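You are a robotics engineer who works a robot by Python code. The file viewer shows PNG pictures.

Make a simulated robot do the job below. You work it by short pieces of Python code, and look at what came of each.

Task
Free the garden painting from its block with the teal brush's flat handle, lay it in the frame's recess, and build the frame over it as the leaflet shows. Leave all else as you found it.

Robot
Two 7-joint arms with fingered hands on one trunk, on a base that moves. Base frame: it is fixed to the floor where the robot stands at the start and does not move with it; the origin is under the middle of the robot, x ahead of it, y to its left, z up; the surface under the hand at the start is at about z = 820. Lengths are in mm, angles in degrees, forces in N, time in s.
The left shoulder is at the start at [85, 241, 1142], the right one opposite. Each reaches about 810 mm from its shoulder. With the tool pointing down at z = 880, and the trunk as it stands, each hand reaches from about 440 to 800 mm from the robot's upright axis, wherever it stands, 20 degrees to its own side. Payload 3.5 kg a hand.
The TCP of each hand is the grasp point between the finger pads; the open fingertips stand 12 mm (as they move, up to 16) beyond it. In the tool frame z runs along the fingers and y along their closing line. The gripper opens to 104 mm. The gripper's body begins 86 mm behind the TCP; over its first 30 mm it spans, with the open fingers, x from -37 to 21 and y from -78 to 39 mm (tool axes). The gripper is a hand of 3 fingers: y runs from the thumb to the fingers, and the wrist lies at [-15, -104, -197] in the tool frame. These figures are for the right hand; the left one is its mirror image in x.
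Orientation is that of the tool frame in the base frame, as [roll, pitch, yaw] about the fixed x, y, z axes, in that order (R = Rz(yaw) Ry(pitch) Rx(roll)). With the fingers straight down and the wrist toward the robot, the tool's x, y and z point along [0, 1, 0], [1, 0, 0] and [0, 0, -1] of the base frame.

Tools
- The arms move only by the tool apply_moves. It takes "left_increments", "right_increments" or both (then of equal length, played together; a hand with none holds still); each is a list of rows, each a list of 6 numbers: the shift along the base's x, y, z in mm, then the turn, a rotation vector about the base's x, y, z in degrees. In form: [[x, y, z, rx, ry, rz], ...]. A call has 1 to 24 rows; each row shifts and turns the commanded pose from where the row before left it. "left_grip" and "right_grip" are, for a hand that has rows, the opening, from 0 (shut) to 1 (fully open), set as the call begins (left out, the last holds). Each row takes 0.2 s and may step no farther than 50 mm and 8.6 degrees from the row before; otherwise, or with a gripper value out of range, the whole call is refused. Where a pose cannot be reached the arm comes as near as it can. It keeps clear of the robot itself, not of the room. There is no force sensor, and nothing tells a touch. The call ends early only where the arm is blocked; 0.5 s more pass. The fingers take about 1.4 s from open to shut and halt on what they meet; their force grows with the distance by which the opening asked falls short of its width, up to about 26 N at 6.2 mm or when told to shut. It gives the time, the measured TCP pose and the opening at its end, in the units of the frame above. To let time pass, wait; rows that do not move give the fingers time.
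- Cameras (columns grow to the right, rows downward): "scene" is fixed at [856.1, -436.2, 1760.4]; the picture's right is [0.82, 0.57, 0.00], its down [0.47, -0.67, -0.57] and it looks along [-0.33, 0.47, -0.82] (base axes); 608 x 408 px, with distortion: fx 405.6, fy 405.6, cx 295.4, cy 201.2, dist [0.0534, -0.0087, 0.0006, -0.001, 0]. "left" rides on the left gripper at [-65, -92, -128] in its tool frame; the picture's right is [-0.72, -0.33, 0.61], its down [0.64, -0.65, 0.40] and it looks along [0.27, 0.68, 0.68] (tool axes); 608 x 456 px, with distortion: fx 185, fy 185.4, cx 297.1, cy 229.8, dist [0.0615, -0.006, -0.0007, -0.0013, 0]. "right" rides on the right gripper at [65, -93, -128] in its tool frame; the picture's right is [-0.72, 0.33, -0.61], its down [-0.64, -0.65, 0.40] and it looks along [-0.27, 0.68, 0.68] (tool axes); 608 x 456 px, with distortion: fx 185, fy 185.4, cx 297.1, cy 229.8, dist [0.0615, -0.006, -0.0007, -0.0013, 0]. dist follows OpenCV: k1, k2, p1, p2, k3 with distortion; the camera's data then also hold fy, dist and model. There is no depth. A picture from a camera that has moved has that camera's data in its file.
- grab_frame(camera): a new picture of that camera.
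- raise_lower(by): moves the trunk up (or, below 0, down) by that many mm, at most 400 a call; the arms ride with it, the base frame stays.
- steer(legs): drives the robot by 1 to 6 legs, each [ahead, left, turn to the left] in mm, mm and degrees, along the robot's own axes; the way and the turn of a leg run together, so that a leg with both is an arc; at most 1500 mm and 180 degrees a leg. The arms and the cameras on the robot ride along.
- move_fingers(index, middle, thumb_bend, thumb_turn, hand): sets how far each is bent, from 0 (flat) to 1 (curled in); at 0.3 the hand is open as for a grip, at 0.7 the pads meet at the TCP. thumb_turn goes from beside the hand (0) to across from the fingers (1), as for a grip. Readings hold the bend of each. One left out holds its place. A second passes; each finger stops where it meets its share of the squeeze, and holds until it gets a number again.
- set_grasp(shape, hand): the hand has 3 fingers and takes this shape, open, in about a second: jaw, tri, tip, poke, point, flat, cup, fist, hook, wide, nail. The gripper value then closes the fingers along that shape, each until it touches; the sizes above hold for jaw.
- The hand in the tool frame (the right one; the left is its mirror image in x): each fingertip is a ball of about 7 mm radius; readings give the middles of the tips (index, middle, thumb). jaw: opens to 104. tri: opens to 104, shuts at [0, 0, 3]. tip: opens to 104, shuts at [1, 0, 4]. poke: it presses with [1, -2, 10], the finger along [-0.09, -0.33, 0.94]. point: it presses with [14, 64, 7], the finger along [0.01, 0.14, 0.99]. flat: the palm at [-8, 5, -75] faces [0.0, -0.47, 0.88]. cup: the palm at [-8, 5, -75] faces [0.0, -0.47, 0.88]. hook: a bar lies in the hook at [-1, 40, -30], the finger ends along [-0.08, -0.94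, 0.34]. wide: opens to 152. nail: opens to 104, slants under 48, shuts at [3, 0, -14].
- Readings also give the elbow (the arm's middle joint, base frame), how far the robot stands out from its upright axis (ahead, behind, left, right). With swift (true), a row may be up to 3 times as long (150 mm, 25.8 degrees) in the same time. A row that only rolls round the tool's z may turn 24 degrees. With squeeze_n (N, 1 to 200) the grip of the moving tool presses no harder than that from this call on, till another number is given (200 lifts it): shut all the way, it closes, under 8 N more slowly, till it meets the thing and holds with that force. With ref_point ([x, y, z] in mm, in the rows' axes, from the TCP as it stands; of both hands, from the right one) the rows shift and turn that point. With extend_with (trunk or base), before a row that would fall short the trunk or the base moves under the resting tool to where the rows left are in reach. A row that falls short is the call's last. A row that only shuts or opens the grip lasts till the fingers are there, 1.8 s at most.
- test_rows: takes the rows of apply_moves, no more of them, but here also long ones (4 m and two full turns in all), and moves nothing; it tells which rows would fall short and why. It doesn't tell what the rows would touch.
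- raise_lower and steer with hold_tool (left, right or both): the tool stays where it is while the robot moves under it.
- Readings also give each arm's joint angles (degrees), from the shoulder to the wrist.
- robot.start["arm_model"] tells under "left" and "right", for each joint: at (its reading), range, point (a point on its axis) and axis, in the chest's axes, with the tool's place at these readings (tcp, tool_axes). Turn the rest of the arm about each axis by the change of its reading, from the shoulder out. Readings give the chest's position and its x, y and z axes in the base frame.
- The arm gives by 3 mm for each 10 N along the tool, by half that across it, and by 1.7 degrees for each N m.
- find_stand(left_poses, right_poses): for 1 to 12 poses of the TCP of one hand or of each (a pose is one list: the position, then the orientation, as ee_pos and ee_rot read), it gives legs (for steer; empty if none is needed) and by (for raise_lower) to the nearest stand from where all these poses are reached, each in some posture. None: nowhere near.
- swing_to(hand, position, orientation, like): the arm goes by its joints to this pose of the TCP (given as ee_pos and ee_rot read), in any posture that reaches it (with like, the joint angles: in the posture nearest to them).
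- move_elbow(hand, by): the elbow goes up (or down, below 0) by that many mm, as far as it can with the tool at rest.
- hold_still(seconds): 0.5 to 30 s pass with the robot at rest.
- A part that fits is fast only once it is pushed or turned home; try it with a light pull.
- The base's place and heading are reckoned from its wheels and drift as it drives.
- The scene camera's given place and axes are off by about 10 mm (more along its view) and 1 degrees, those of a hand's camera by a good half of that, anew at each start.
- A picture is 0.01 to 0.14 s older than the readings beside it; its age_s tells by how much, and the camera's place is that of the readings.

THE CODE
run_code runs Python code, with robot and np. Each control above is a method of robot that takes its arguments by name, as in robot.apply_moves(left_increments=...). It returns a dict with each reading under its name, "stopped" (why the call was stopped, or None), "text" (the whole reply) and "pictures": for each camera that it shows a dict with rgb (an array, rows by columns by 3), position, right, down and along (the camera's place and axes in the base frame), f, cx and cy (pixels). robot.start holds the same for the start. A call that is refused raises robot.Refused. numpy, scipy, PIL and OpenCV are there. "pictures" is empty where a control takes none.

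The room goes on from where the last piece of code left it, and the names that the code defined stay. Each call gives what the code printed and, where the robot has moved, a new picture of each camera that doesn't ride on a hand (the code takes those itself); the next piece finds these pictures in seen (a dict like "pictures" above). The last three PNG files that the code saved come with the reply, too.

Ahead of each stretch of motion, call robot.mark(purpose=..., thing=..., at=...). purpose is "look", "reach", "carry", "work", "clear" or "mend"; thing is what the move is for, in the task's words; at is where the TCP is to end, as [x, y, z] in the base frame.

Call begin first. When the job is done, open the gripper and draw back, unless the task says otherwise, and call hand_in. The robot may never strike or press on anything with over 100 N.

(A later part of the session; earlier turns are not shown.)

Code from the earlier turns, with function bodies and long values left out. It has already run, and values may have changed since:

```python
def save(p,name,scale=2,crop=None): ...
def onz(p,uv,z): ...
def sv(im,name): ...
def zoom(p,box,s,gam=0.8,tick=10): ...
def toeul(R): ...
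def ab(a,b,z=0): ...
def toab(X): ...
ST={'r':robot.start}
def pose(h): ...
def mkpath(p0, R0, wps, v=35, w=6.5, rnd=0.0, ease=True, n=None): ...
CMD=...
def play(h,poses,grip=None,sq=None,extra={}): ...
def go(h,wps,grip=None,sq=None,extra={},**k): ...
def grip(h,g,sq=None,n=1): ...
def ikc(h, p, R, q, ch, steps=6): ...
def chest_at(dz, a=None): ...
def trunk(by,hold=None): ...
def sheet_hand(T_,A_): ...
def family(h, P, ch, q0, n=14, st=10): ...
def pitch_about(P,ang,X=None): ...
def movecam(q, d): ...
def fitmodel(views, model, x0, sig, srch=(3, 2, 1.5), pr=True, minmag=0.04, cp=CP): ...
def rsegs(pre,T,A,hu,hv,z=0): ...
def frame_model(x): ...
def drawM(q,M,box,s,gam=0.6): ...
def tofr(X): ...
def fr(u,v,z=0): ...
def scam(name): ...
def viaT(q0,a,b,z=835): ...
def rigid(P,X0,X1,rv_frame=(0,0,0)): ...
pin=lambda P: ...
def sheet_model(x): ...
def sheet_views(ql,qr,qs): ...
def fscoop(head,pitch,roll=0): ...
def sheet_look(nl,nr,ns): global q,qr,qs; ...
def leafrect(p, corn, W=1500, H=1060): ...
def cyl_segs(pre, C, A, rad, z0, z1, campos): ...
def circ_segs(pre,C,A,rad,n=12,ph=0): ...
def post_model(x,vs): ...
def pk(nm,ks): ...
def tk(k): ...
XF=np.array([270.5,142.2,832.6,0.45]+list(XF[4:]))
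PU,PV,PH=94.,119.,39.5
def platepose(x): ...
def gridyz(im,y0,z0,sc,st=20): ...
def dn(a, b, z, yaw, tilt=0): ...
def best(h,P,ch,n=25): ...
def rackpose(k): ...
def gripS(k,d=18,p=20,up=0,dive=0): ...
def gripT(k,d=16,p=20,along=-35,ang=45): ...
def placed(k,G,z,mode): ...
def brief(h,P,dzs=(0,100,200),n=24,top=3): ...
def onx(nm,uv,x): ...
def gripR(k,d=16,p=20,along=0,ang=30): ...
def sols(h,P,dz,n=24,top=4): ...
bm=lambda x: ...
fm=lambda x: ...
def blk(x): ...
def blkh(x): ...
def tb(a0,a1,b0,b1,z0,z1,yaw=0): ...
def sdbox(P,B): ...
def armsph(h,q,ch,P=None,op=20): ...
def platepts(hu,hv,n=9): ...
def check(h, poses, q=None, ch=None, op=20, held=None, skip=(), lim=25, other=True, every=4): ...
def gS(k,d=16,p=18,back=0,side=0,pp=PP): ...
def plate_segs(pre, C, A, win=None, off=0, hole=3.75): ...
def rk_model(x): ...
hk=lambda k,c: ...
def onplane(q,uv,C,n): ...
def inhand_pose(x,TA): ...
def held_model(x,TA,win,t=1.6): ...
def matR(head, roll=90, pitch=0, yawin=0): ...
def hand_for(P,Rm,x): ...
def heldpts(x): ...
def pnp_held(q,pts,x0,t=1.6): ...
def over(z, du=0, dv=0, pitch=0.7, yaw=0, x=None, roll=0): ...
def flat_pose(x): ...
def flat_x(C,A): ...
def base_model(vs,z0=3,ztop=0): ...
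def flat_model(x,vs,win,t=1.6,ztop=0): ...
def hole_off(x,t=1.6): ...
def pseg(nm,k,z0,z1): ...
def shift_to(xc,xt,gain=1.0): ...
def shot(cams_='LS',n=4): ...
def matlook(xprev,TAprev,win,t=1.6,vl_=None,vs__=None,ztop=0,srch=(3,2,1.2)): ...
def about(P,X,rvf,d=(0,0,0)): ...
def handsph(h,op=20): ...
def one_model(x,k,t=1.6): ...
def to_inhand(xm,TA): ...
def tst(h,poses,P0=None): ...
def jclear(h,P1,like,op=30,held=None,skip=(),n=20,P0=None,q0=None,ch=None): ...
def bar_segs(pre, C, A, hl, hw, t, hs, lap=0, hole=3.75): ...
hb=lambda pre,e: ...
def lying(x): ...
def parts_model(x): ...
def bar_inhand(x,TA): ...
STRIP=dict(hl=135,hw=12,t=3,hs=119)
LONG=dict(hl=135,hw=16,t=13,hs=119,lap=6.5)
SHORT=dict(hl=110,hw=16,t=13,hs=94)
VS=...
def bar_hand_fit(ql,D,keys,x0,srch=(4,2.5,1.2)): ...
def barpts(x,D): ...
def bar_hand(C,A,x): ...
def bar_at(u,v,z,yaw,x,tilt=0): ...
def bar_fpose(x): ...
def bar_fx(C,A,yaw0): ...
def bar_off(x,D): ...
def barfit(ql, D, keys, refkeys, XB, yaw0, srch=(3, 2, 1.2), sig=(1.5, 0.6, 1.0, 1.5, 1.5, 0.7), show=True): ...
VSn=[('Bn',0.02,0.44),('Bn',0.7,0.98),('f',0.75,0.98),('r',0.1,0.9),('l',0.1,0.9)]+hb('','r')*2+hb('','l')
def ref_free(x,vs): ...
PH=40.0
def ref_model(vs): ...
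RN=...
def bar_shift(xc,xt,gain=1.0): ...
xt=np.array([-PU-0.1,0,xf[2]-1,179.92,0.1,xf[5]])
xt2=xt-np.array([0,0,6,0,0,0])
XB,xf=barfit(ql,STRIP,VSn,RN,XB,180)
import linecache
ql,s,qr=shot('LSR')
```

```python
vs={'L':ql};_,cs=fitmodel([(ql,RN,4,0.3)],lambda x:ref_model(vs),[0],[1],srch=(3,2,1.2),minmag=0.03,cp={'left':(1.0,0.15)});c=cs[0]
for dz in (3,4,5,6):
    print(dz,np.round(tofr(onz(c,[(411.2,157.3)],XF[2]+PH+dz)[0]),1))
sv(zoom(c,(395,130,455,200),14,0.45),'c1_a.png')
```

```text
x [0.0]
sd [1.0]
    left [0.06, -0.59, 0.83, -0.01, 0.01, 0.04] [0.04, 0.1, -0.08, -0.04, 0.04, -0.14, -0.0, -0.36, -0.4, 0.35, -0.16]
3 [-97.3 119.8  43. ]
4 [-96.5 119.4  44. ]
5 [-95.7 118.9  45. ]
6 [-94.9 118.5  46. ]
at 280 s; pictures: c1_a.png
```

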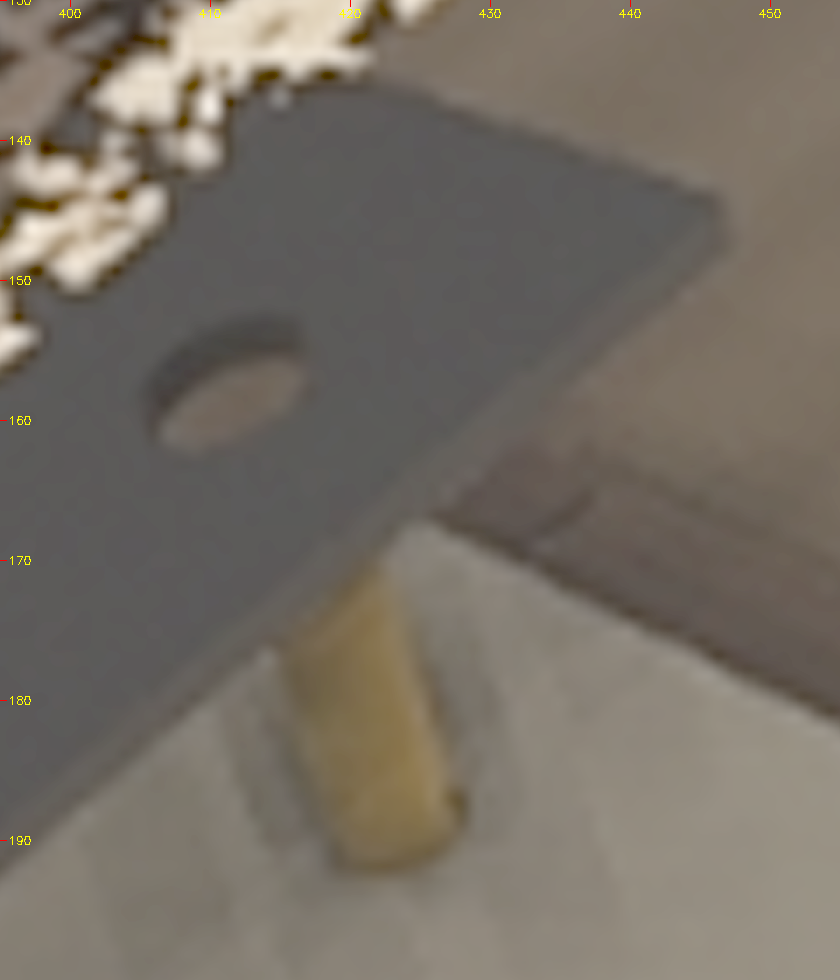

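```python
robot.mark(purpose='carry',thing='first strip onto the near posts',at=[float(x) for x in np.round(fr(-94,0,847-XF[2]))])
P1=about(CMD['left'],fr(-PU,-PV,PH),[0,0,-0.65],(0.2,0,0))
P2=(P1[0]+[0,0,-2.0],P1[1])
play('left',[P1,P2])
ql,=shot('L');XB2,xf2=barfit(ql,STRIP,VSn,RN,XB,180)
```

```text
t 280.5 stopped None base [-1.9, -2.5, 0.1] chest [15.4, -0.0, 1344.8]
  left [154.4, 167.4, 872.0] [-179.5, -1.2, -82.4] w 20.0 q [33.0, 42.6, -79.7, 115.3, 73.9, -86.9, -103.7] elb [163.1, 426.6, 1139.2]
  ab [176.2 144.3 872. ] err [-0.4 -0.7 -1.1] [-0.2  -0.08 -0.03]
['L103']
x [0.0]
sd [1.0]
    left [0.08, -0.99, 0.36, -0.08, -0.01, 0.06] [0.04, 0.08, -0.07, 0.0, 0.06, -0.09, 0.1, -0.61, -0.7, 0.52, -0.25]
x [1.3, -0.78, 1.0, -0.81, -1.42, -0.22]
sd [0.51, 0.32, 0.43, 0.89, 0.38, 0.28]
    left [-0.0, -0.0, -0.0, 0.0, 0.0, 0.0] [0.13, -0.15, 0.05, 0.58, -0.42, 0.22, 0.1, 0.28, 0.58, 0.13, -0.1, -0.18, -0.42, 0.22, 0.1, 0.28, 0.58, 0.13, -0.1, -0.18, 0.43, 0.19, 0.61, 0.81, 0.58, 0.57, 0.02, 0.98]
pose [-92.93, 0.08, 871.82, 179.43, -0.14, -0.31]
holes - posts (u,v,gap) {'NL': [2.3, 0.1, -3.5], 'NR': [-0.1, 0.1, -4.1]}
at 281 s; pictures: scene, L103.png
```

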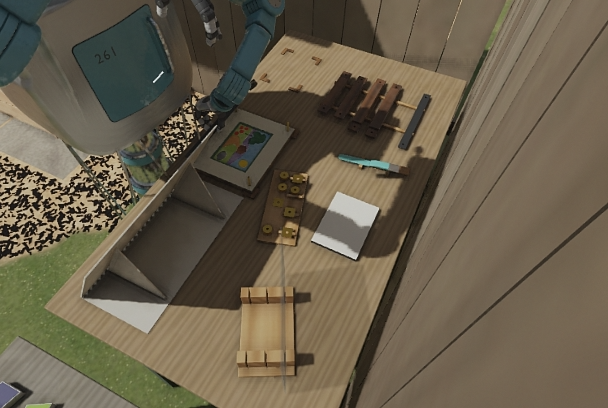

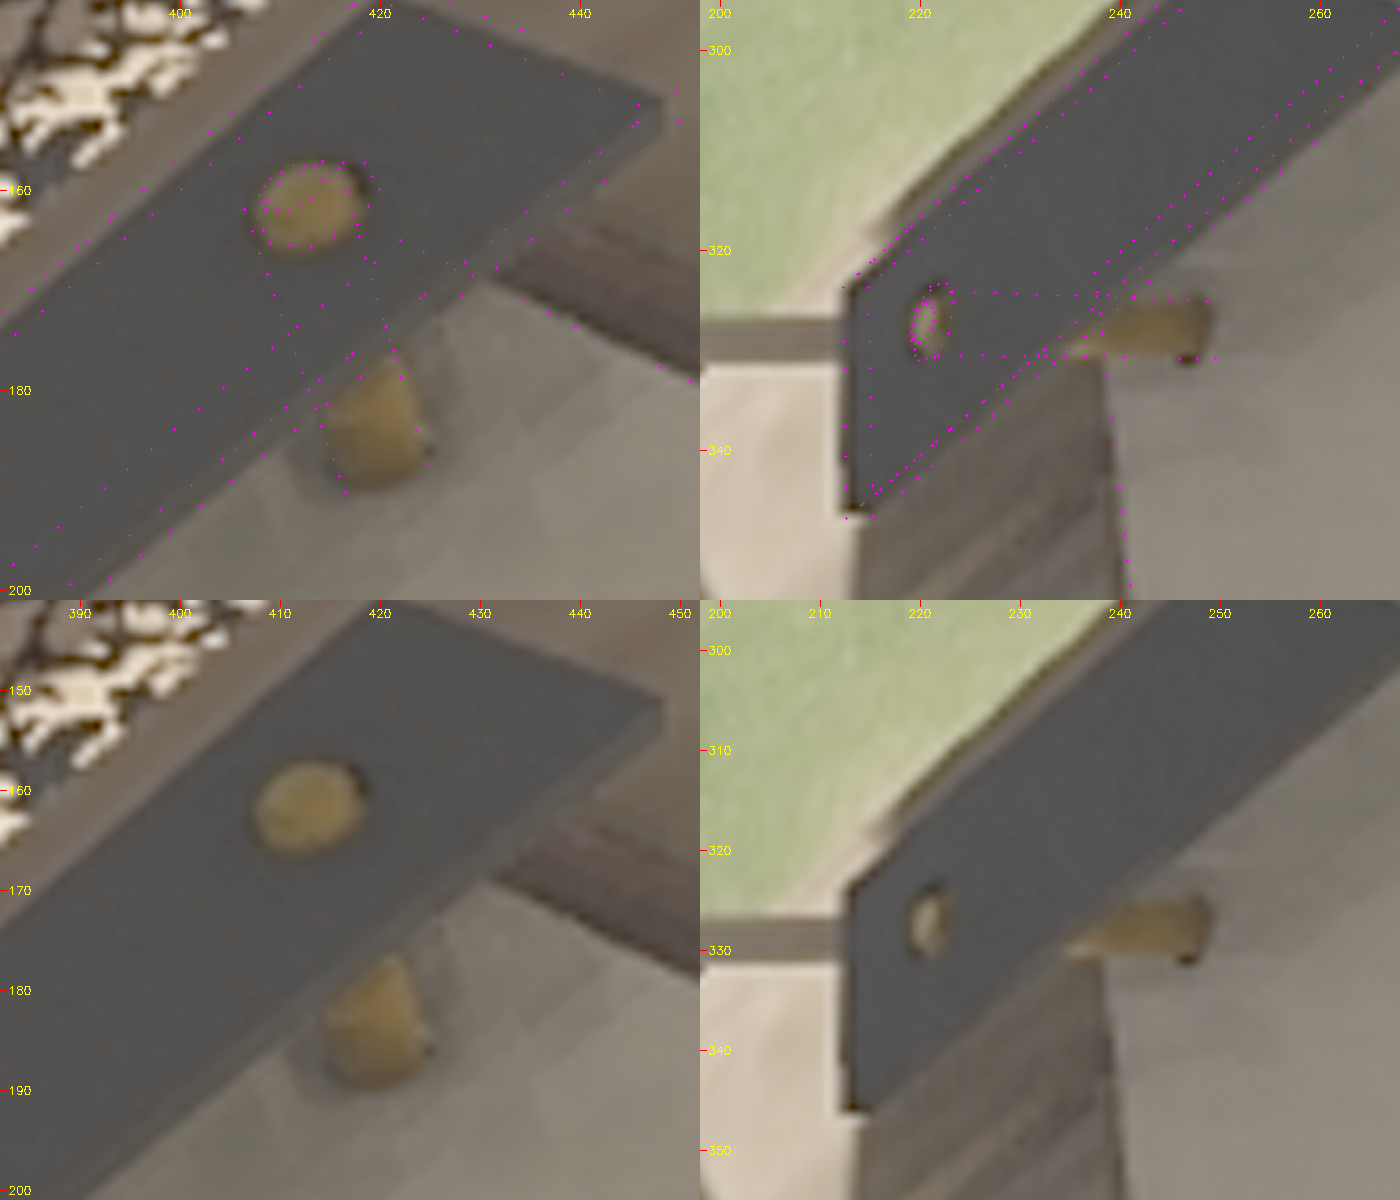

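```python
P=CMD['left'];go('left',[(P[0]+[-0.3,0.3,-23.0],P[1])],v=5)
ql,=shot('L');save(ql,'c2_L.png',3,(180,100,500,380))
print(ST['r']['left_fingertips'])
```

```text
t 282.2 stopped None base [-1.9, -2.5, 0.1] chest [15.4, -0.1, 1344.9]
  left [154.6, 167.1, 850.0] [-179.4, -1.2, -82.5] w 20.6 q [31.8, 41.3, -80.6, 110.9, 72.4, -84.8, -106.6] elb [160.1, 416.9, 1129.6]
  ab [176.4 144.  850. ] err [-0.  -1.4 -0.1] [-0.2  -0.18 -0.13]
['L104']
[[-5.9, 16.7, 3.1], [11.4, 16.1, 3.6], [-0.1, -17.9, 3.6]]
at 282 s; pictures: scene, c2_L.png
```

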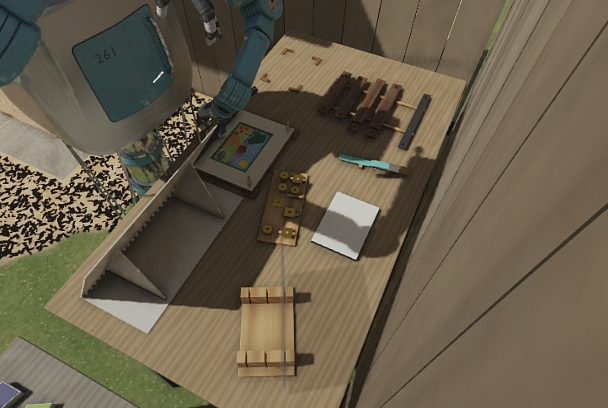

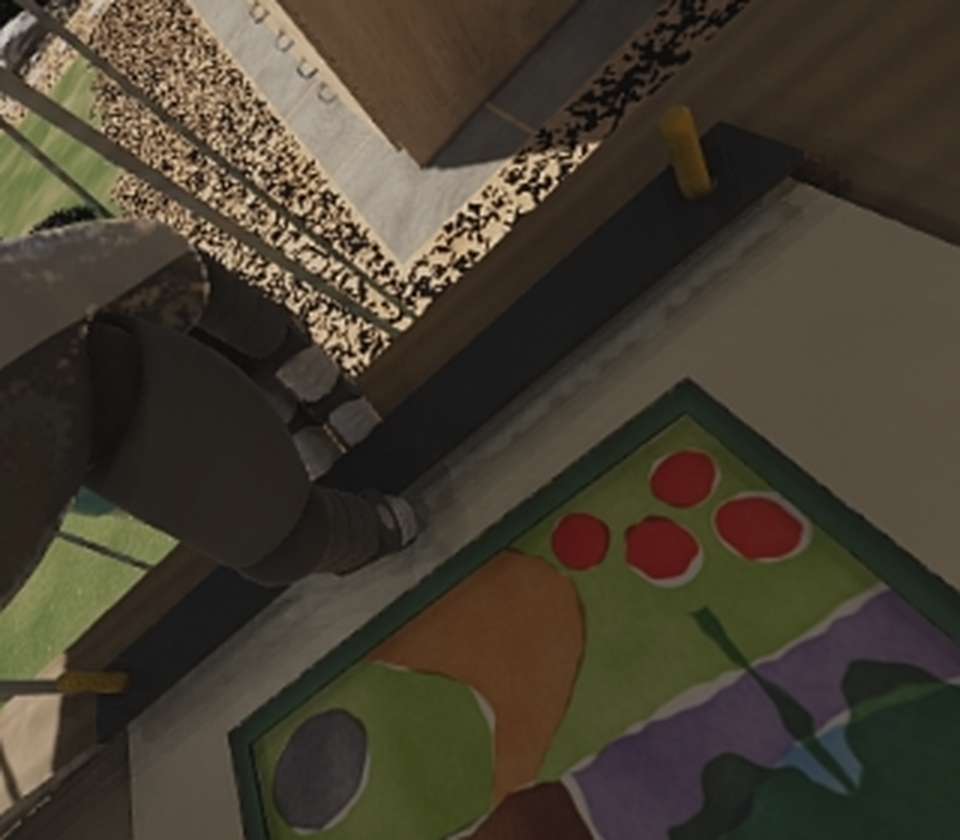

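```python
for yw in (-180,0):
  for dz in (0,50,100,150,200):
    print(yw,end=' ');sols('left',bar_at(PU,0,850,yw,XB),dz,top=2)
```

```text
-180     0 [83, 47, -86, 112, 111, -95, -108] m19 elb [ 360.  395. 1074.]
    0 [81, 47, -84, 112, -69, 96, 72] m18 elb [ 359.  395. 1070.]
-180     50 [73, 44, -85, 104, 104, -95, -113] m20 elb [ 343.  384. 1094.]
    50 [107, 35, -130, 104, 128, -69, -126] m16 elb [ 381.  347. 1213.]
-180     100 [60, 39, -77, 94, 95, -98, -119] m17 elb [ 318.  368. 1102.]
    100 [104, 24, -144, 94, -41, 59, 41] m3 elb [ 382.  298. 1262.]
-180     150 [62, 35, -90, 83, 98, -89, -128] m26 elb [ 317.  348. 1156.]
    150 [89, 25, -135, 83, -49, 64, 41] m11 elb [ 365.  300. 1253.]
-180     200 [49, 27, -78, 67, -93, 93, 44] m22 elb [ 286.  317. 1163.]
    200 [37, 23, -54, 67, 68, -105, -139] m9 elb [ 254.  302. 1124.]
0     0 none
0     50 none
0     100 [38, 50, -77, 136, 4, -92, 86] m8 elb [ 235.  427. 1065.]
    100 [67, 49, -110, 136, 11, -89, 106] m8 elb [ 301.  414. 1131.]
0     150 [-12, 14, -21, 125, -15, -76, 32] m19 elb [  32.  301. 1002.]
    150 [27, 47, -73, 125, -1, -83, 83] m19 elb [ 200.  418. 1091.]
0     200 [1, 32, -44, 113, -10, -71, 60] m31 elb [  98.  374. 1079.]
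    200 [34, 44, -86, 113, -1, -75, 92] m31 elb [ 212.  406. 1148.]
at 282 s; pictures: none, as the robot has not moved
```

```python
robot.mark(purpose='clear',thing='first dark strip',at=[float(x) for x in np.round(ab(215,160,912))])
grip('left',0.30)
ql,=shot('L',3);save(ql,'c3_L.png',3,(180,100,500,380))
P=CMD['left']
wps=[(P[0]+[0,0,45.],P[1]),dn(230,165,920,-170),dn(330,230,925,-115),dn(470,380,925,-50)]
po=mkpath(*P,wps,v=40,w=7.5,rnd=1.2);print(len(po),tst('left',po))
q=check('left',po,op=32,every=4)
for dz in (150,100,50,0):
    q,e=ikc('left',*po[-1],q,chest_at(dz),3);print(dz,np.round(q),round(e,3))
```

```text
t 283.4 stopped None base [-1.9, -2.5, 0.1] chest [15.4, -0.0, 1344.8]
  left [154.3, 167.6, 849.8] [-179.4, -1.2, -82.4] w 31.4 q [31.8, 41.4, -80.6, 110.9, 72.4, -84.8, -106.6] elb [159.9, 418.9, 1131.1]
  ab [176.1 144.5 849.8] err [-0.3 -0.8 -0.3] [-0.2  -0.18 -0.03]
  tips [[-5.9, 20.8, 3.4], [10.7, 22.4, 4.3], [0.1, -24.8, 2.7]] bend [0.6, 0.59, 0.57, 1.0]
['L105']
21 every row is in reach
   0 [176 145 867] [  37   43  -85  114   76  -83 -103] 0.0
   4 [249 178 921] [ 58  55 -95 114  96 -71 -99] 0.0
   8 [301 211 924] [ 46  64 -78 108 101 -64 -92] 0.0
   12 [358 260 925] [ 29  69 -56 101 105 -57 -83] 0.0
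   16 [419 326 925] [ 12  68 -31  91 103 -53 -71] 0.0
   20 [470 380 925] [  9  64 -21  83  96 -49 -55] 0.0
  clearances {'frame': (18.6, 0, 'h1')}
150 [  7.  71. -18.  90.  99. -50. -49.] 0.0
100 [ -6.  79.  -2.  98. 103. -49. -45.] 0.0
50 [-11.  71.  22. 105.  95. -66. -39.] 0.0
0 [-15.  72.  36. 109.  98. -73. -35.] 0.0
at 283 s; pictures: scene, c3_L.png
```

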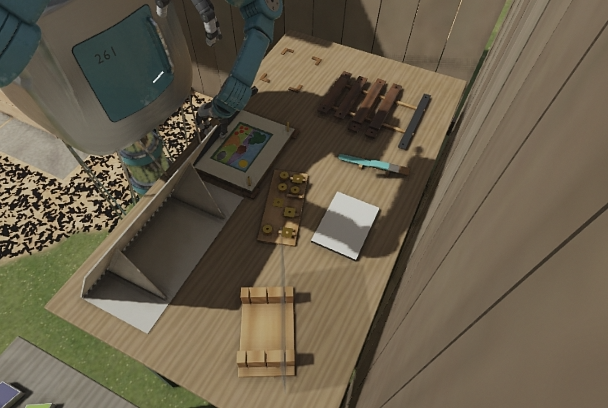

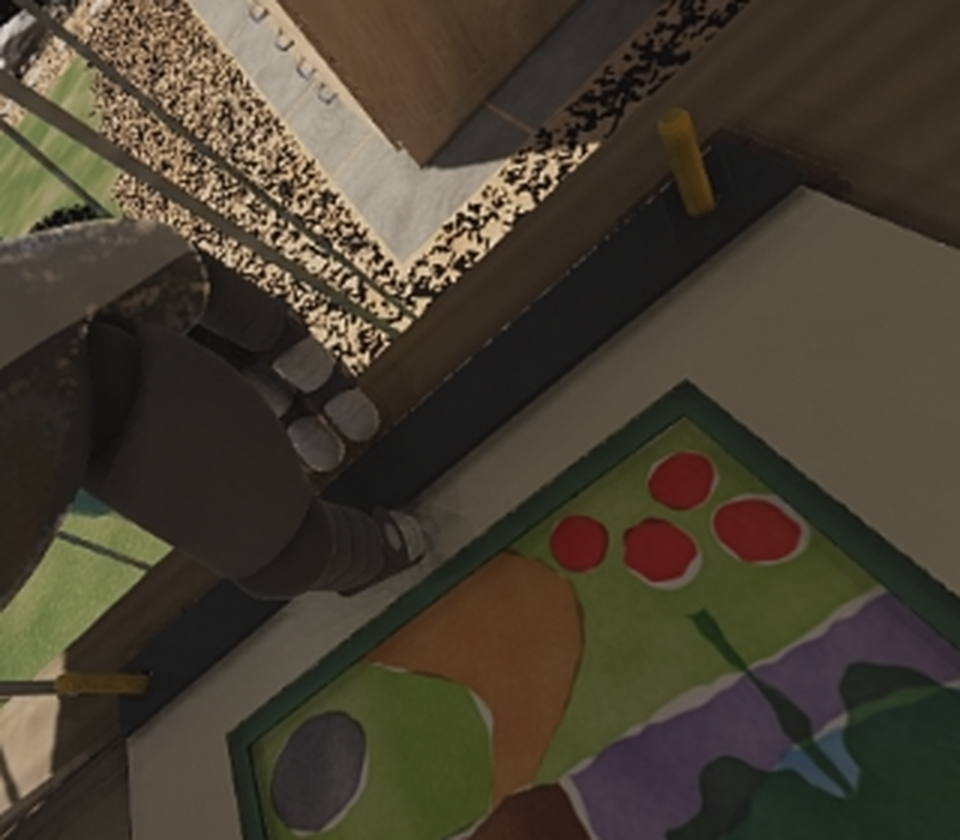

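```python
wps=[(P[0]+[0,0,45.],P[1]),dn(230,165,920,-170),dn(330,230,925,-115),dn(500,400,925,-40)]
po=mkpath(*P,wps,v=42,w=7.8,rnd=1.2);t=tst('left',po);print(len(po),t)
if t.startswith('every'):
    robot.mark(purpose='reach',thing='second dark strip',at=[float(x) for x in ab(702.9,497,833)])
    play('left',po,grip=0.29)
    trunk(-200,'left')
    wps=[dn(640,470,905,-10),dn(701,496.5,880,0.3)]
    po=mkpath(*CMD['left'],wps,v=42,w=7.8,rnd=1.2);print(tst('left',po+[dn(702,496.5,833,0.3)]))
    check('left',po+[dn(702,496.5,833,0.3)],op=30,every=2)
```

```text
21 every row is in reach
t 288.0 stopped None base [-1.9, -2.5, 0.1] chest [15.4, 0.9, 1345.9]
  left [442.0, 462.6, 925.1] [179.8, 0.0, 58.1] w 29.4 q [31.2, 70.6, -53.1, 77.3, 107.5, -34.8, -49.3] elb [107.8, 515.0, 1248.7]
  ab [502.1 396.6 925.1] err [ 2.1 -3.4  0.1] [-0.13 -0.15  0.1 ]
t 291.5 stopped None base [-1.9, -2.5, 0.1] chest [65.1, 0.8, 1145.3]
  left [441.6, 462.9, 925.6] [179.7, -0.2, 58.0] w 29.4 q [43.4, 99.9, -44.0, 105.0, 115.6, -44.5, -34.2] elb [84.7, 541.7, 1182.8]
  right [347.0, -0.8, 1160.2] [-179.9, 0.0, 90.0] w 103.6 q [127.2, 9.8, -65.0, 118.0, 91.9, -115.2, 106.4] elb [346.6, -267.3, 1286.4]
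  ab [ 343.5  -49.1 1160.2] err [0.1 2.4 2.1] [-0.09  0.11  0.  ]
every row is in reach
   0 [514 407 923] [ 49  97 -47 102 111 -47 -30] 0.0
   2 [570 435 915] [ 51  85 -42  90  97 -53 -18] 0.0
   4 [631 465 904] [ 67  74 -53  74  86 -55 -10] 0.0
   6 [687 491 886] [ 78  62 -63  51  83 -53  -9] 0.0
   8 [702 496 833] [ 74  53 -56  37  81 -49 -16] 0.0
  clearances {'table': (1.7, 8, 'h1'), 'rails': (-18.5, 8, 'h2')}
at 291 s; pictures: scene
```

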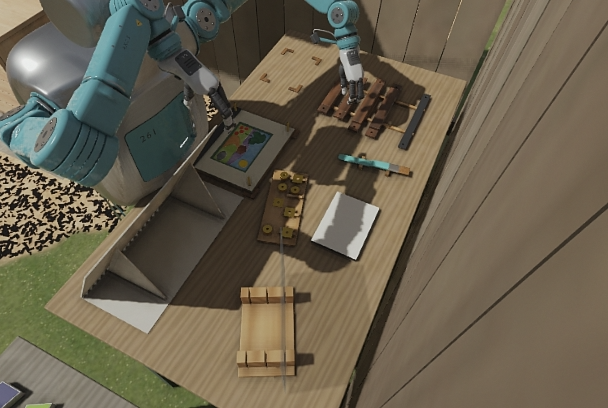

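```python
play('left',po)
ql,s=shot('LS')
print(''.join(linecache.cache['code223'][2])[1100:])
sv(zoom(ql,(170,110,500,400),4,0.55),'c4_L.png')
```

```text
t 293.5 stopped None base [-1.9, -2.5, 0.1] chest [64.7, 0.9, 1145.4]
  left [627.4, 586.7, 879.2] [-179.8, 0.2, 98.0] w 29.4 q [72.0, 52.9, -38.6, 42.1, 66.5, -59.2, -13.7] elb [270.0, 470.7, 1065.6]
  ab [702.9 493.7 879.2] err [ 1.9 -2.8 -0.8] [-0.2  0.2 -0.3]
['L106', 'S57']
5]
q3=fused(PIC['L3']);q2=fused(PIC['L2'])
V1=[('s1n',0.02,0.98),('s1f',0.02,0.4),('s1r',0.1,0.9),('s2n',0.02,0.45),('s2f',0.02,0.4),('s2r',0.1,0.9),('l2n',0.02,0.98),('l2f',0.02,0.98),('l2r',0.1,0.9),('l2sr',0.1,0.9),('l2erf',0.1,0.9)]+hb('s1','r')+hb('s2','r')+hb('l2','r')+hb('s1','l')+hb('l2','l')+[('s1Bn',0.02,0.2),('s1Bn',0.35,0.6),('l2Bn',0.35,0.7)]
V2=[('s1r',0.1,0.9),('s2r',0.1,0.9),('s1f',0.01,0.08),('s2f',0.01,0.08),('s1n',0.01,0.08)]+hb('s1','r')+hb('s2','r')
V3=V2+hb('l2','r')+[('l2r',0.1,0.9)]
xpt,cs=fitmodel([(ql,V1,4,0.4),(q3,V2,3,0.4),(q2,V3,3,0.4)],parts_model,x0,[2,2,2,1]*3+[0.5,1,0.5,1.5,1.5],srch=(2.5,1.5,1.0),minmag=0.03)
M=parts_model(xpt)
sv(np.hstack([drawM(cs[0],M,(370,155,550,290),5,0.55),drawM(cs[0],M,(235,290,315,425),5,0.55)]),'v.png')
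at 294 s; pictures: scene, c4_L.png
```

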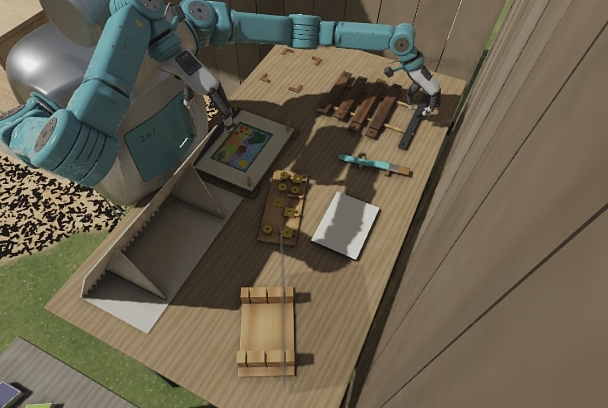

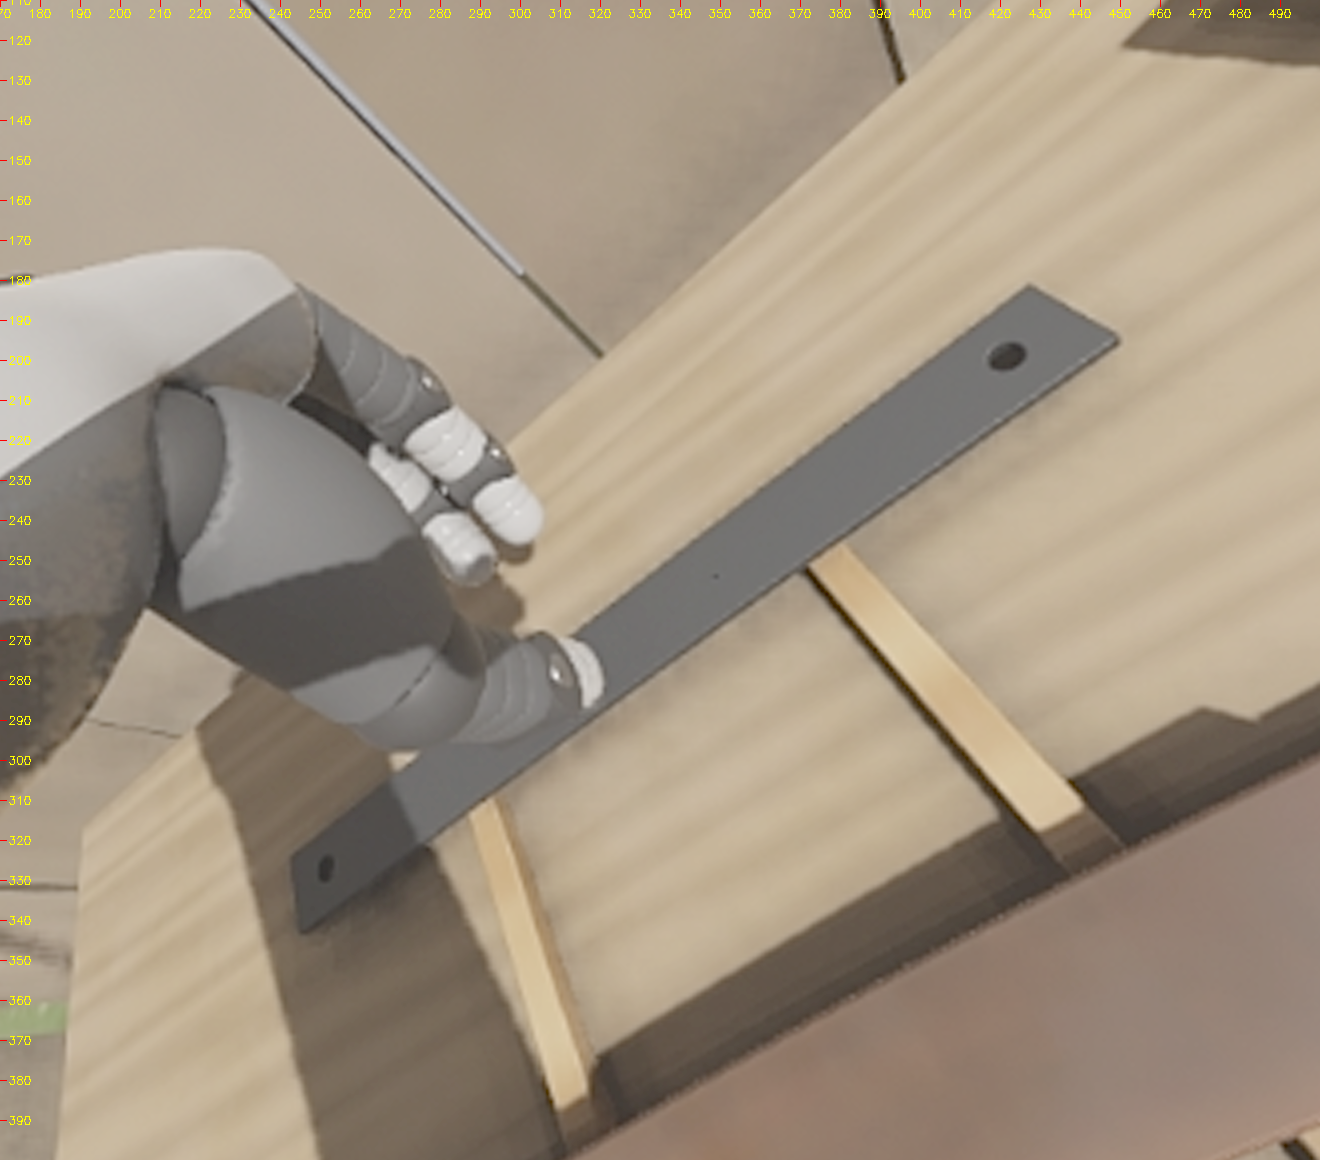

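```python
K2=[('n',0.02,0.98),('f',0.02,0.42),('f',0.72,0.98),('r',0.1,0.9),('l',0.1,0.9)]+hb('','r')+hb('','l')
x,cs=fitmodel([(ql,K2,4,0.3)],lambda x:bar_segs('',*lying(x[:4]),x[4],x[5],3,119),[702.9,497,830.5,0,134.5,12],[3,3,3,1,1,0.5],srch=(3,2,1.2),minmag=0.03,cp={'left':(0.01,0.005)})
print(np.round(toab(ql['TA'][0]),1),toeul(ql['TA'][1]))
sv(drawM(cs[0],bar_segs('',*lying(x[:4]),x[4],x[5],3,119),(230,170,470,360),5.5,0.6),'c5.png');xs2=x
```

```text
x [703.27, 496.51, 830.94, -0.25, 134.83, 12.94]
sd [0.22, 0.19, 0.36, 0.06, 0.32, 0.08]
    left [-0.0, 0.0, -0.0, 0.0, 0.0, 0.0] [0.05, 0.01, 0.06, -0.01, -0.0, -0.45, -0.4, 0.07, 0.38, 0.53, 0.14, -0.62, -0.63, -0.66, -0.29, 0.06, 0.63, 0.47, 0.33, -0.22, -0.65]
[703.3 493.3 879.9] [-179.79781374    0.24026309   98.07247462]
at 294 s; pictures: c5.png
```

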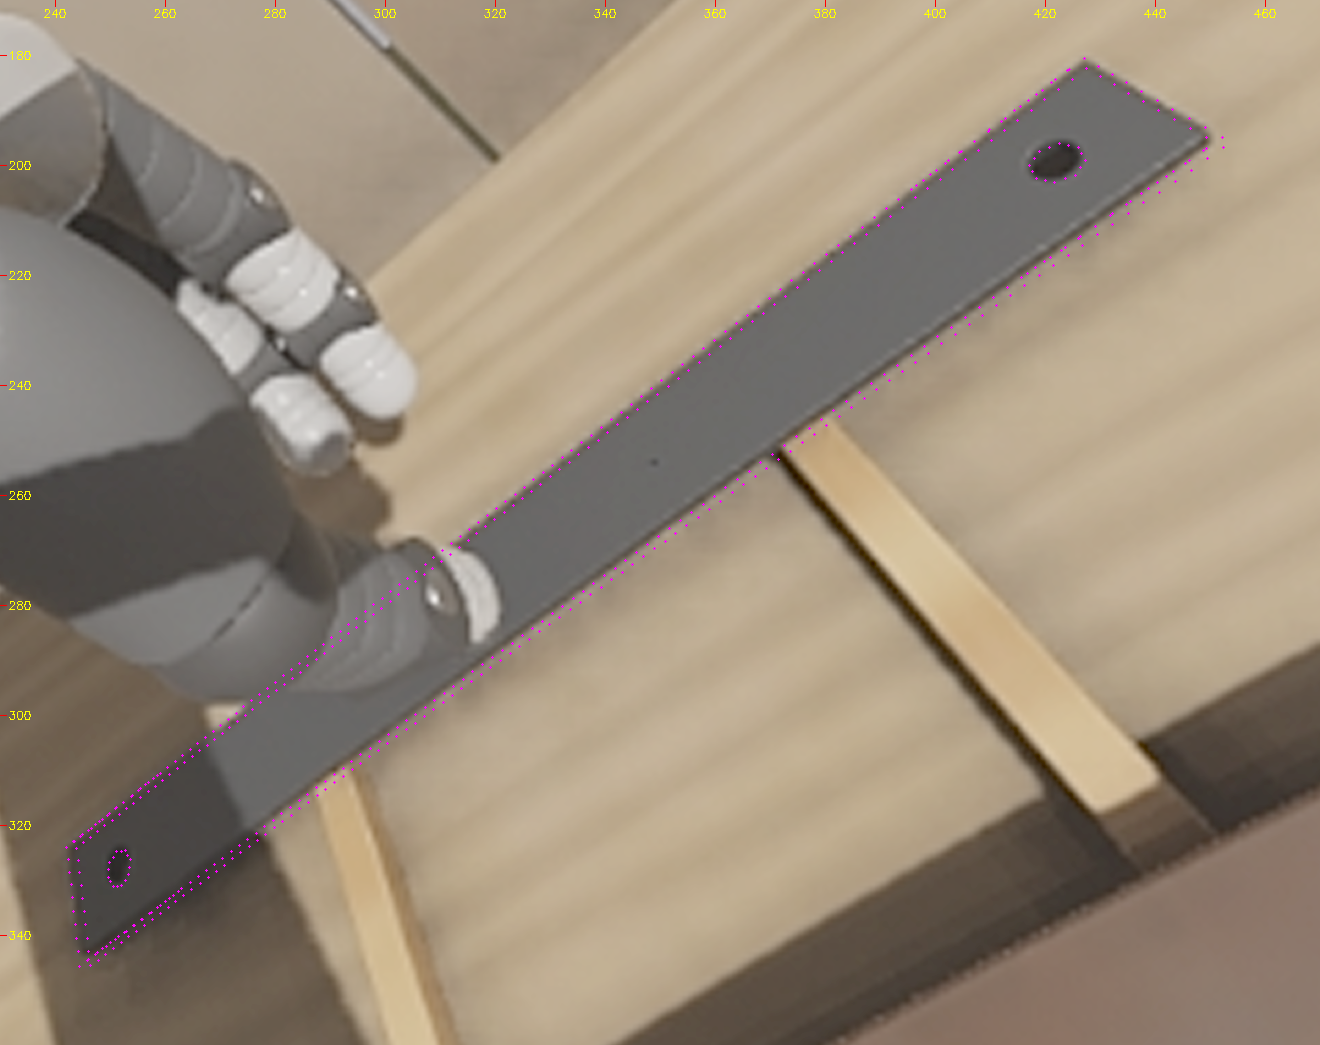

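```python
K2=[('Bn',0.02,0.98),('f',0.02,0.42),('f',0.72,0.98),('r',0.1,0.9),('l',0.1,0.9)]+hb('','r')+hb('','l')
x,cs=fitmodel([(ql,K2,4,0.3)],lambda x:bar_segs('',*lying(x[:4]),x[4],x[5],3,119),[702.9,497,830.5,0,134.5,12],[3,3,3,1,1,0.5],srch=(3,2,1.2),minmag=0.03,cp={'left':(0.01,0.005)});xs2=x
e=toab(ql['TA'][0]-CMD['left'][0]);print(e)
a_,b_=x[0]+0.7-e[0],x[1]-1.0-e[1]*0.8
go('left',[dn(a_,b_,850,0.0),dn(a_,b_,833.0,0.0)],v=14,grip=0.29)
ql,=shot('L',3);print(np.round(toab(ql['TA'][0]),1),ST['r']['left_fingertips'])
x,cs=fitmodel([(ql,VS,4,0.3)],lambda x:bar_segs('',*lying(x[:4]),**STRIP),xs2[:4],[3,3,3,1],srch=(3,2,1.2),minmag=0.03,cp={'left':(0.01,0.005)})
sv(drawM(cs[0],bar_segs('',*lying(x[:4]),**STRIP),(200,130,490,360),4.6,0.55),'c6.png')
```

```text
x [703.85, 496.4, 831.17, -0.27, 134.66, 12.2]
sd [0.18, 0.17, 0.31, 0.05, 0.3, 0.08]
    left [-0.0, 0.0, -0.0, 0.0, 0.0, 0.0] [0.01, -0.02, 0.09, -0.03, -0.02, 0.13, -0.23, -0.42, -0.27, -0.08, -0.04, -0.28, -0.06, -0.31, -0.12, -0.06, 0.06, 0.05, 0.06, -0.22, -0.26]
[ 2.2512285  -3.16385253 -0.12241925]
t 294.8 stopped None base [-1.9, -2.5, 0.1] chest [64.9, 0.8, 1145.3]
  left [627.0, 589.6, 835.1] [-179.9, 0.1, 97.9] w 29.4 q [69.0, 49.8, -37.5, 36.0, 67.7, -53.6, -18.5] elb [272.1, 460.0, 1053.2]
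  ab [703.  496.6 835.1] err [ 0.7 -1.3  2.1] [-0.1  0.1 -0.1]
['L107']
[702.8 496.9 835. ] [[-6.0, 22.0, 4.1], [10.7, 22.4, 4.3], [-0.4, -22.6, 3.0]]
x [702.91, 498.21, 830.48, -0.29]
sd [0.13, 0.11, 0.15, 0.05]
    left [0.0, -0.0, 0.0, 0.0, 0.0, -0.0] [0.24, 0.17, -0.21, 0.15, -0.23, 0.08, -0.21, -0.27, -0.45, -0.17, 0.01, 0.03, -0.17, -0.11, -0.21, -0.27, -0.45, -0.17, 0.01, 0.03, -0.17, -0.11, -0.05, -0.01, -0.02, 0.22, -0.08, 0.05, -0.27, -0.12, -0.05, -0.01, -0.02, 0.22, -0.08, 0.05, -0.27, -0.12]
at 295 s; pictures: scene, c6.png
```

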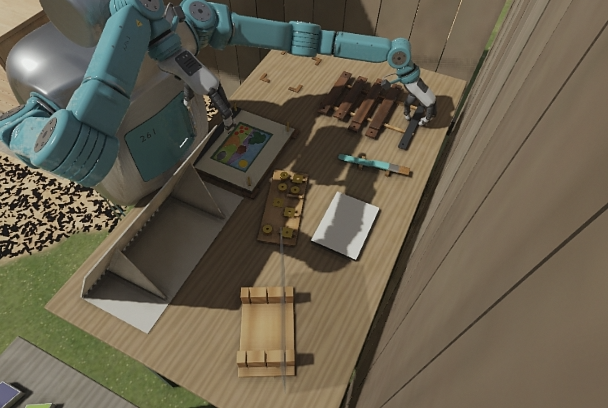

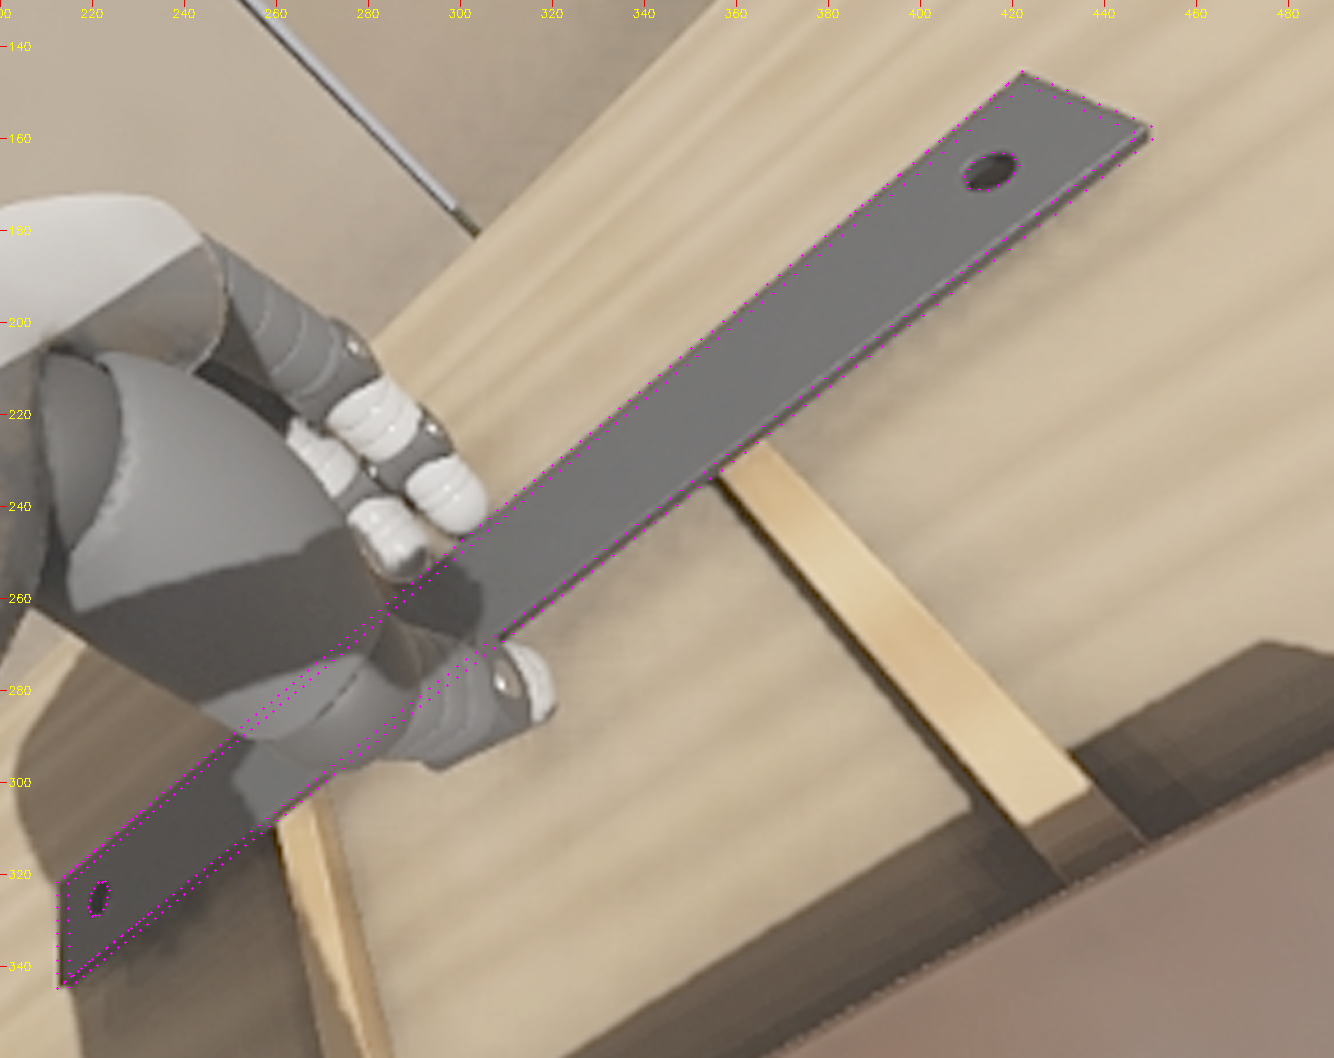

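```python
P=CMD['left'];play('left',[(P[0]+ab(0.3,0,-2.7),P[1])])
z=pose('left')[0][2];print(z)
if z<833.6:
    grip('left',0.0,10)
    robot.mark(purpose='carry',thing='second dark strip',at=[float(x) for x in fr(PU,0,17)])
    P=CMD['left'];go('left',[(P[0]+np.array([0,0,22.]),P[1]),(P[0]+ab(-14,0,52),P[1])],v=14,rnd=0.4);print(ST['r']['left_fingertips'])
    ql,=shot('L');XB=bar_hand_fit(ql,STRIP,VS,np.array([1.5,-0.7,1.3,0,0,0]))
    wps=[dn(570,410,925,-52),dn(450,260,922,-122),dn(385,170,908,-170),bar_at(PU,0,887,-179.9,XB)]
    po=mkpath(*CMD['left'],wps,v=40,w=7.5,rnd=1.5);print(len(po),tst('left',po[1::2]+[bar_at(PU,0,848,-179.9,XB)]))
    check('left',po+[bar_at(PU,0,848,-179.9,XB)],op=20,held=barpts(XB,STRIP),every=3)
```

```text
t 295.4 stopped None base [-1.9, -2.5, 0.1] chest [65.6, -0.3, 1145.6]
  left [626.5, 588.8, 832.6] [-179.9, -0.2, 98.1] w 29.1 q [68.7, 49.6, -37.4, 36.0, 67.6, -53.2, -18.3] elb [274.3, 457.7, 1050.8]
  ab [702.3 495.9 832.6] err [-0.3 -2.1  2.3] [0.2 0.1 0.1]
832.6
t 296.2 stopped None base [-1.9, -2.5, 0.1] chest [65.8, -0.3, 1145.5]
  left [626.2, 587.7, 832.8] [-179.9, -0.1, 98.1] w 16.6 q [68.8, 49.6, -37.5, 36.0, 67.5, -53.4, -18.3] elb [271.7, 460.6, 1052.3]
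  ab [701.9 494.8 832.8] err [-0.7 -3.1  2.5] [0.1 0.1 0.1]
  tips [[-5.5, 16.1, 4.2], [11.3, 15.9, 3.7], [1.0, -19.3, 4.1]] bend [0.63, 0.63, 0.63, 1.0]
t 297.8 stopped None base [-1.9, -2.5, 0.1] chest [66.0, -0.1, 1145.3]
  left [613.2, 587.3, 882.7] [-179.9, -0.2, 98.1] w 18.9 q [68.7, 57.3, -40.1, 49.8, 68.6, -59.0, -9.5] elb [247.7, 484.3, 1064.1]
  ab [689.  496.2 882.7] err [ 0.4 -1.7  0.4] [0.2 0.1 0.1]
[[-5.5, 16.1, 4.2], [11.3, 15.9, 3.7], [-0.2, -17.7, 2.9]]
['L108']
x [1.93, -0.72, 1.25, 0.57, 0.7, -1.11]
sd [0.54, 0.29, 0.37, 0.68, 0.33, 0.25]
    left [0.0, -0.0, -0.0, -0.0, -0.0, -0.0] [0.02, 0.07, 0.02, 0.08, 0.01, 0.09, -0.19, -0.14, -0.46, 0.08, 0.25, -0.05, -0.2, 0.0, -0.19, -0.14, -0.46, 0.08, 0.25, -0.05, -0.2, 0.0, -0.14, 0.07, 0.24, 0.46, 0.53, 0.81, 0.81, -0.34, -0.14, 0.07, 0.24, 0.46, 0.53, 0.81, 0.81, -0.34]
26 every row is in reach
   0 [681 492 885] [ 69  61 -45  53  75 -58 -12] 0.0
   3 [633 457 902] [ 70  72 -54  67  96 -58 -28] 0.0
   6 [584 419 919] [ 67  77 -52  76 108 -66 -46] 0.0
   9 [542 375 924] [ 70  78 -57  83 116 -73 -62] 0.001
   12 [504 328 923] [ 83  77 -72  90 122 -79 -74] 0.0
   15 [467 281 922] [ 93  74 -85  97 124 -83 -84] 0.001
   18 [433 237 918] [100  67 -94 103 126 -87 -93] 0.001
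   21 [403 196 912] [ 106   58 -103  108  127  -88 -103] 0.0
   24 [370 153 894] [ 106   46 -106  112  125  -88 -109] 0.0
   26 [364 145 849] [  99   43 -106  111  118  -86 -110] 0.0
  clearances {'postFL': (13.8, 26, 'held'), 'postFR': (13.8, 26, 'held'), 'table': (18.0, 26, 'h1'), 'frame': (-0.2, 26, 'h1')}
at 298 s; pictures: scene, L108.png
```

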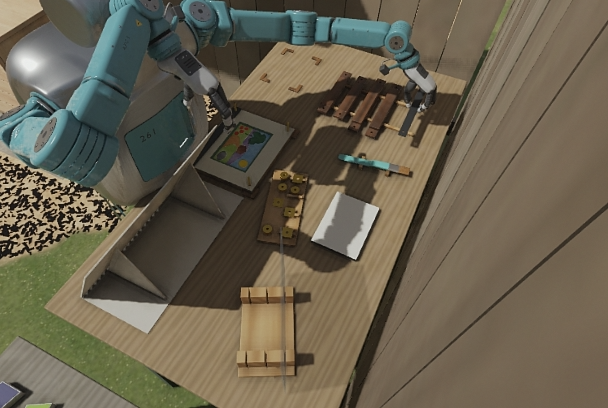

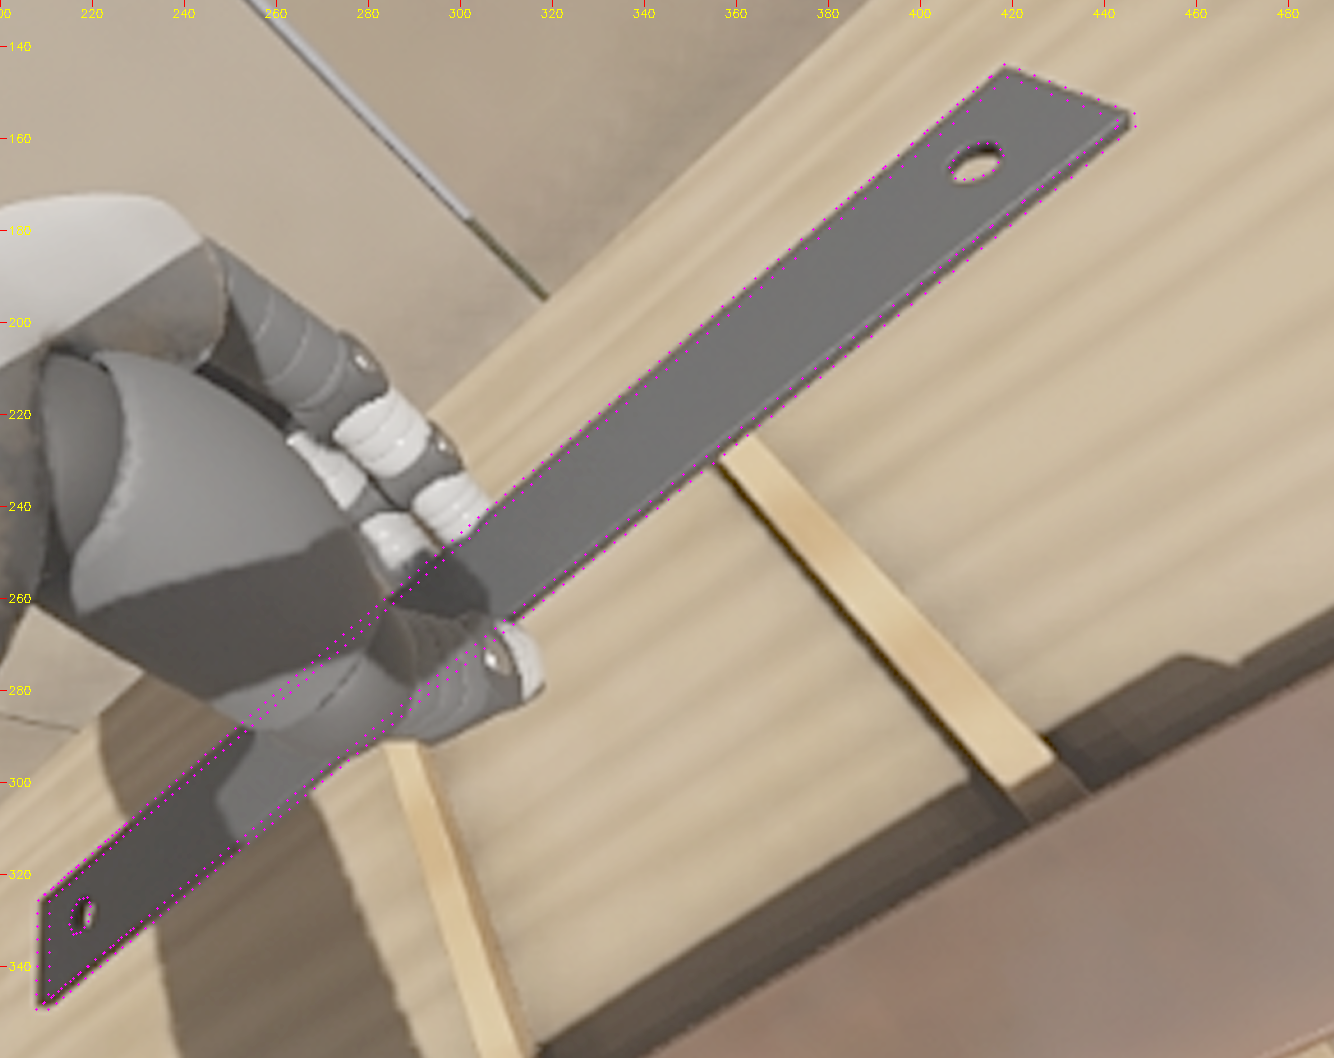

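```python
play('left',po);print(ST['r']['left_fingertips'])
ql,s=shot('LS');vs={'L':ql}
M={**bar_segs('',*bar_inhand(XB,ql['TA']),**STRIP),**ref_model(vs)}
sv(drawM(ql,M,(170,90,500,400),4,0.55),'c7.png')
```

```text
t 303.9 stopped None base [-1.9, -2.5, 0.1] chest [65.9, 0.0, 1145.4]
  left [338.5, 189.4, 887.5] [179.2, 0.5, -82.7] w 17.4 q [80.6, 44.1, -76.5, 112.6, 113.7, -104.1, -99.9] elb [309.1, 430.3, 1071.2]
  ab [361.6 140.4 887.5] err [-2.2 -4.4 -0.8] [-0.19  0.22 -0.13]
[[-5.5, 16.1, 4.2], [11.3, 15.9, 3.7], [-0.2, -17.7, 2.9]]
['L109', 'S58']
at 304 s; pictures: scene, c7.png
```

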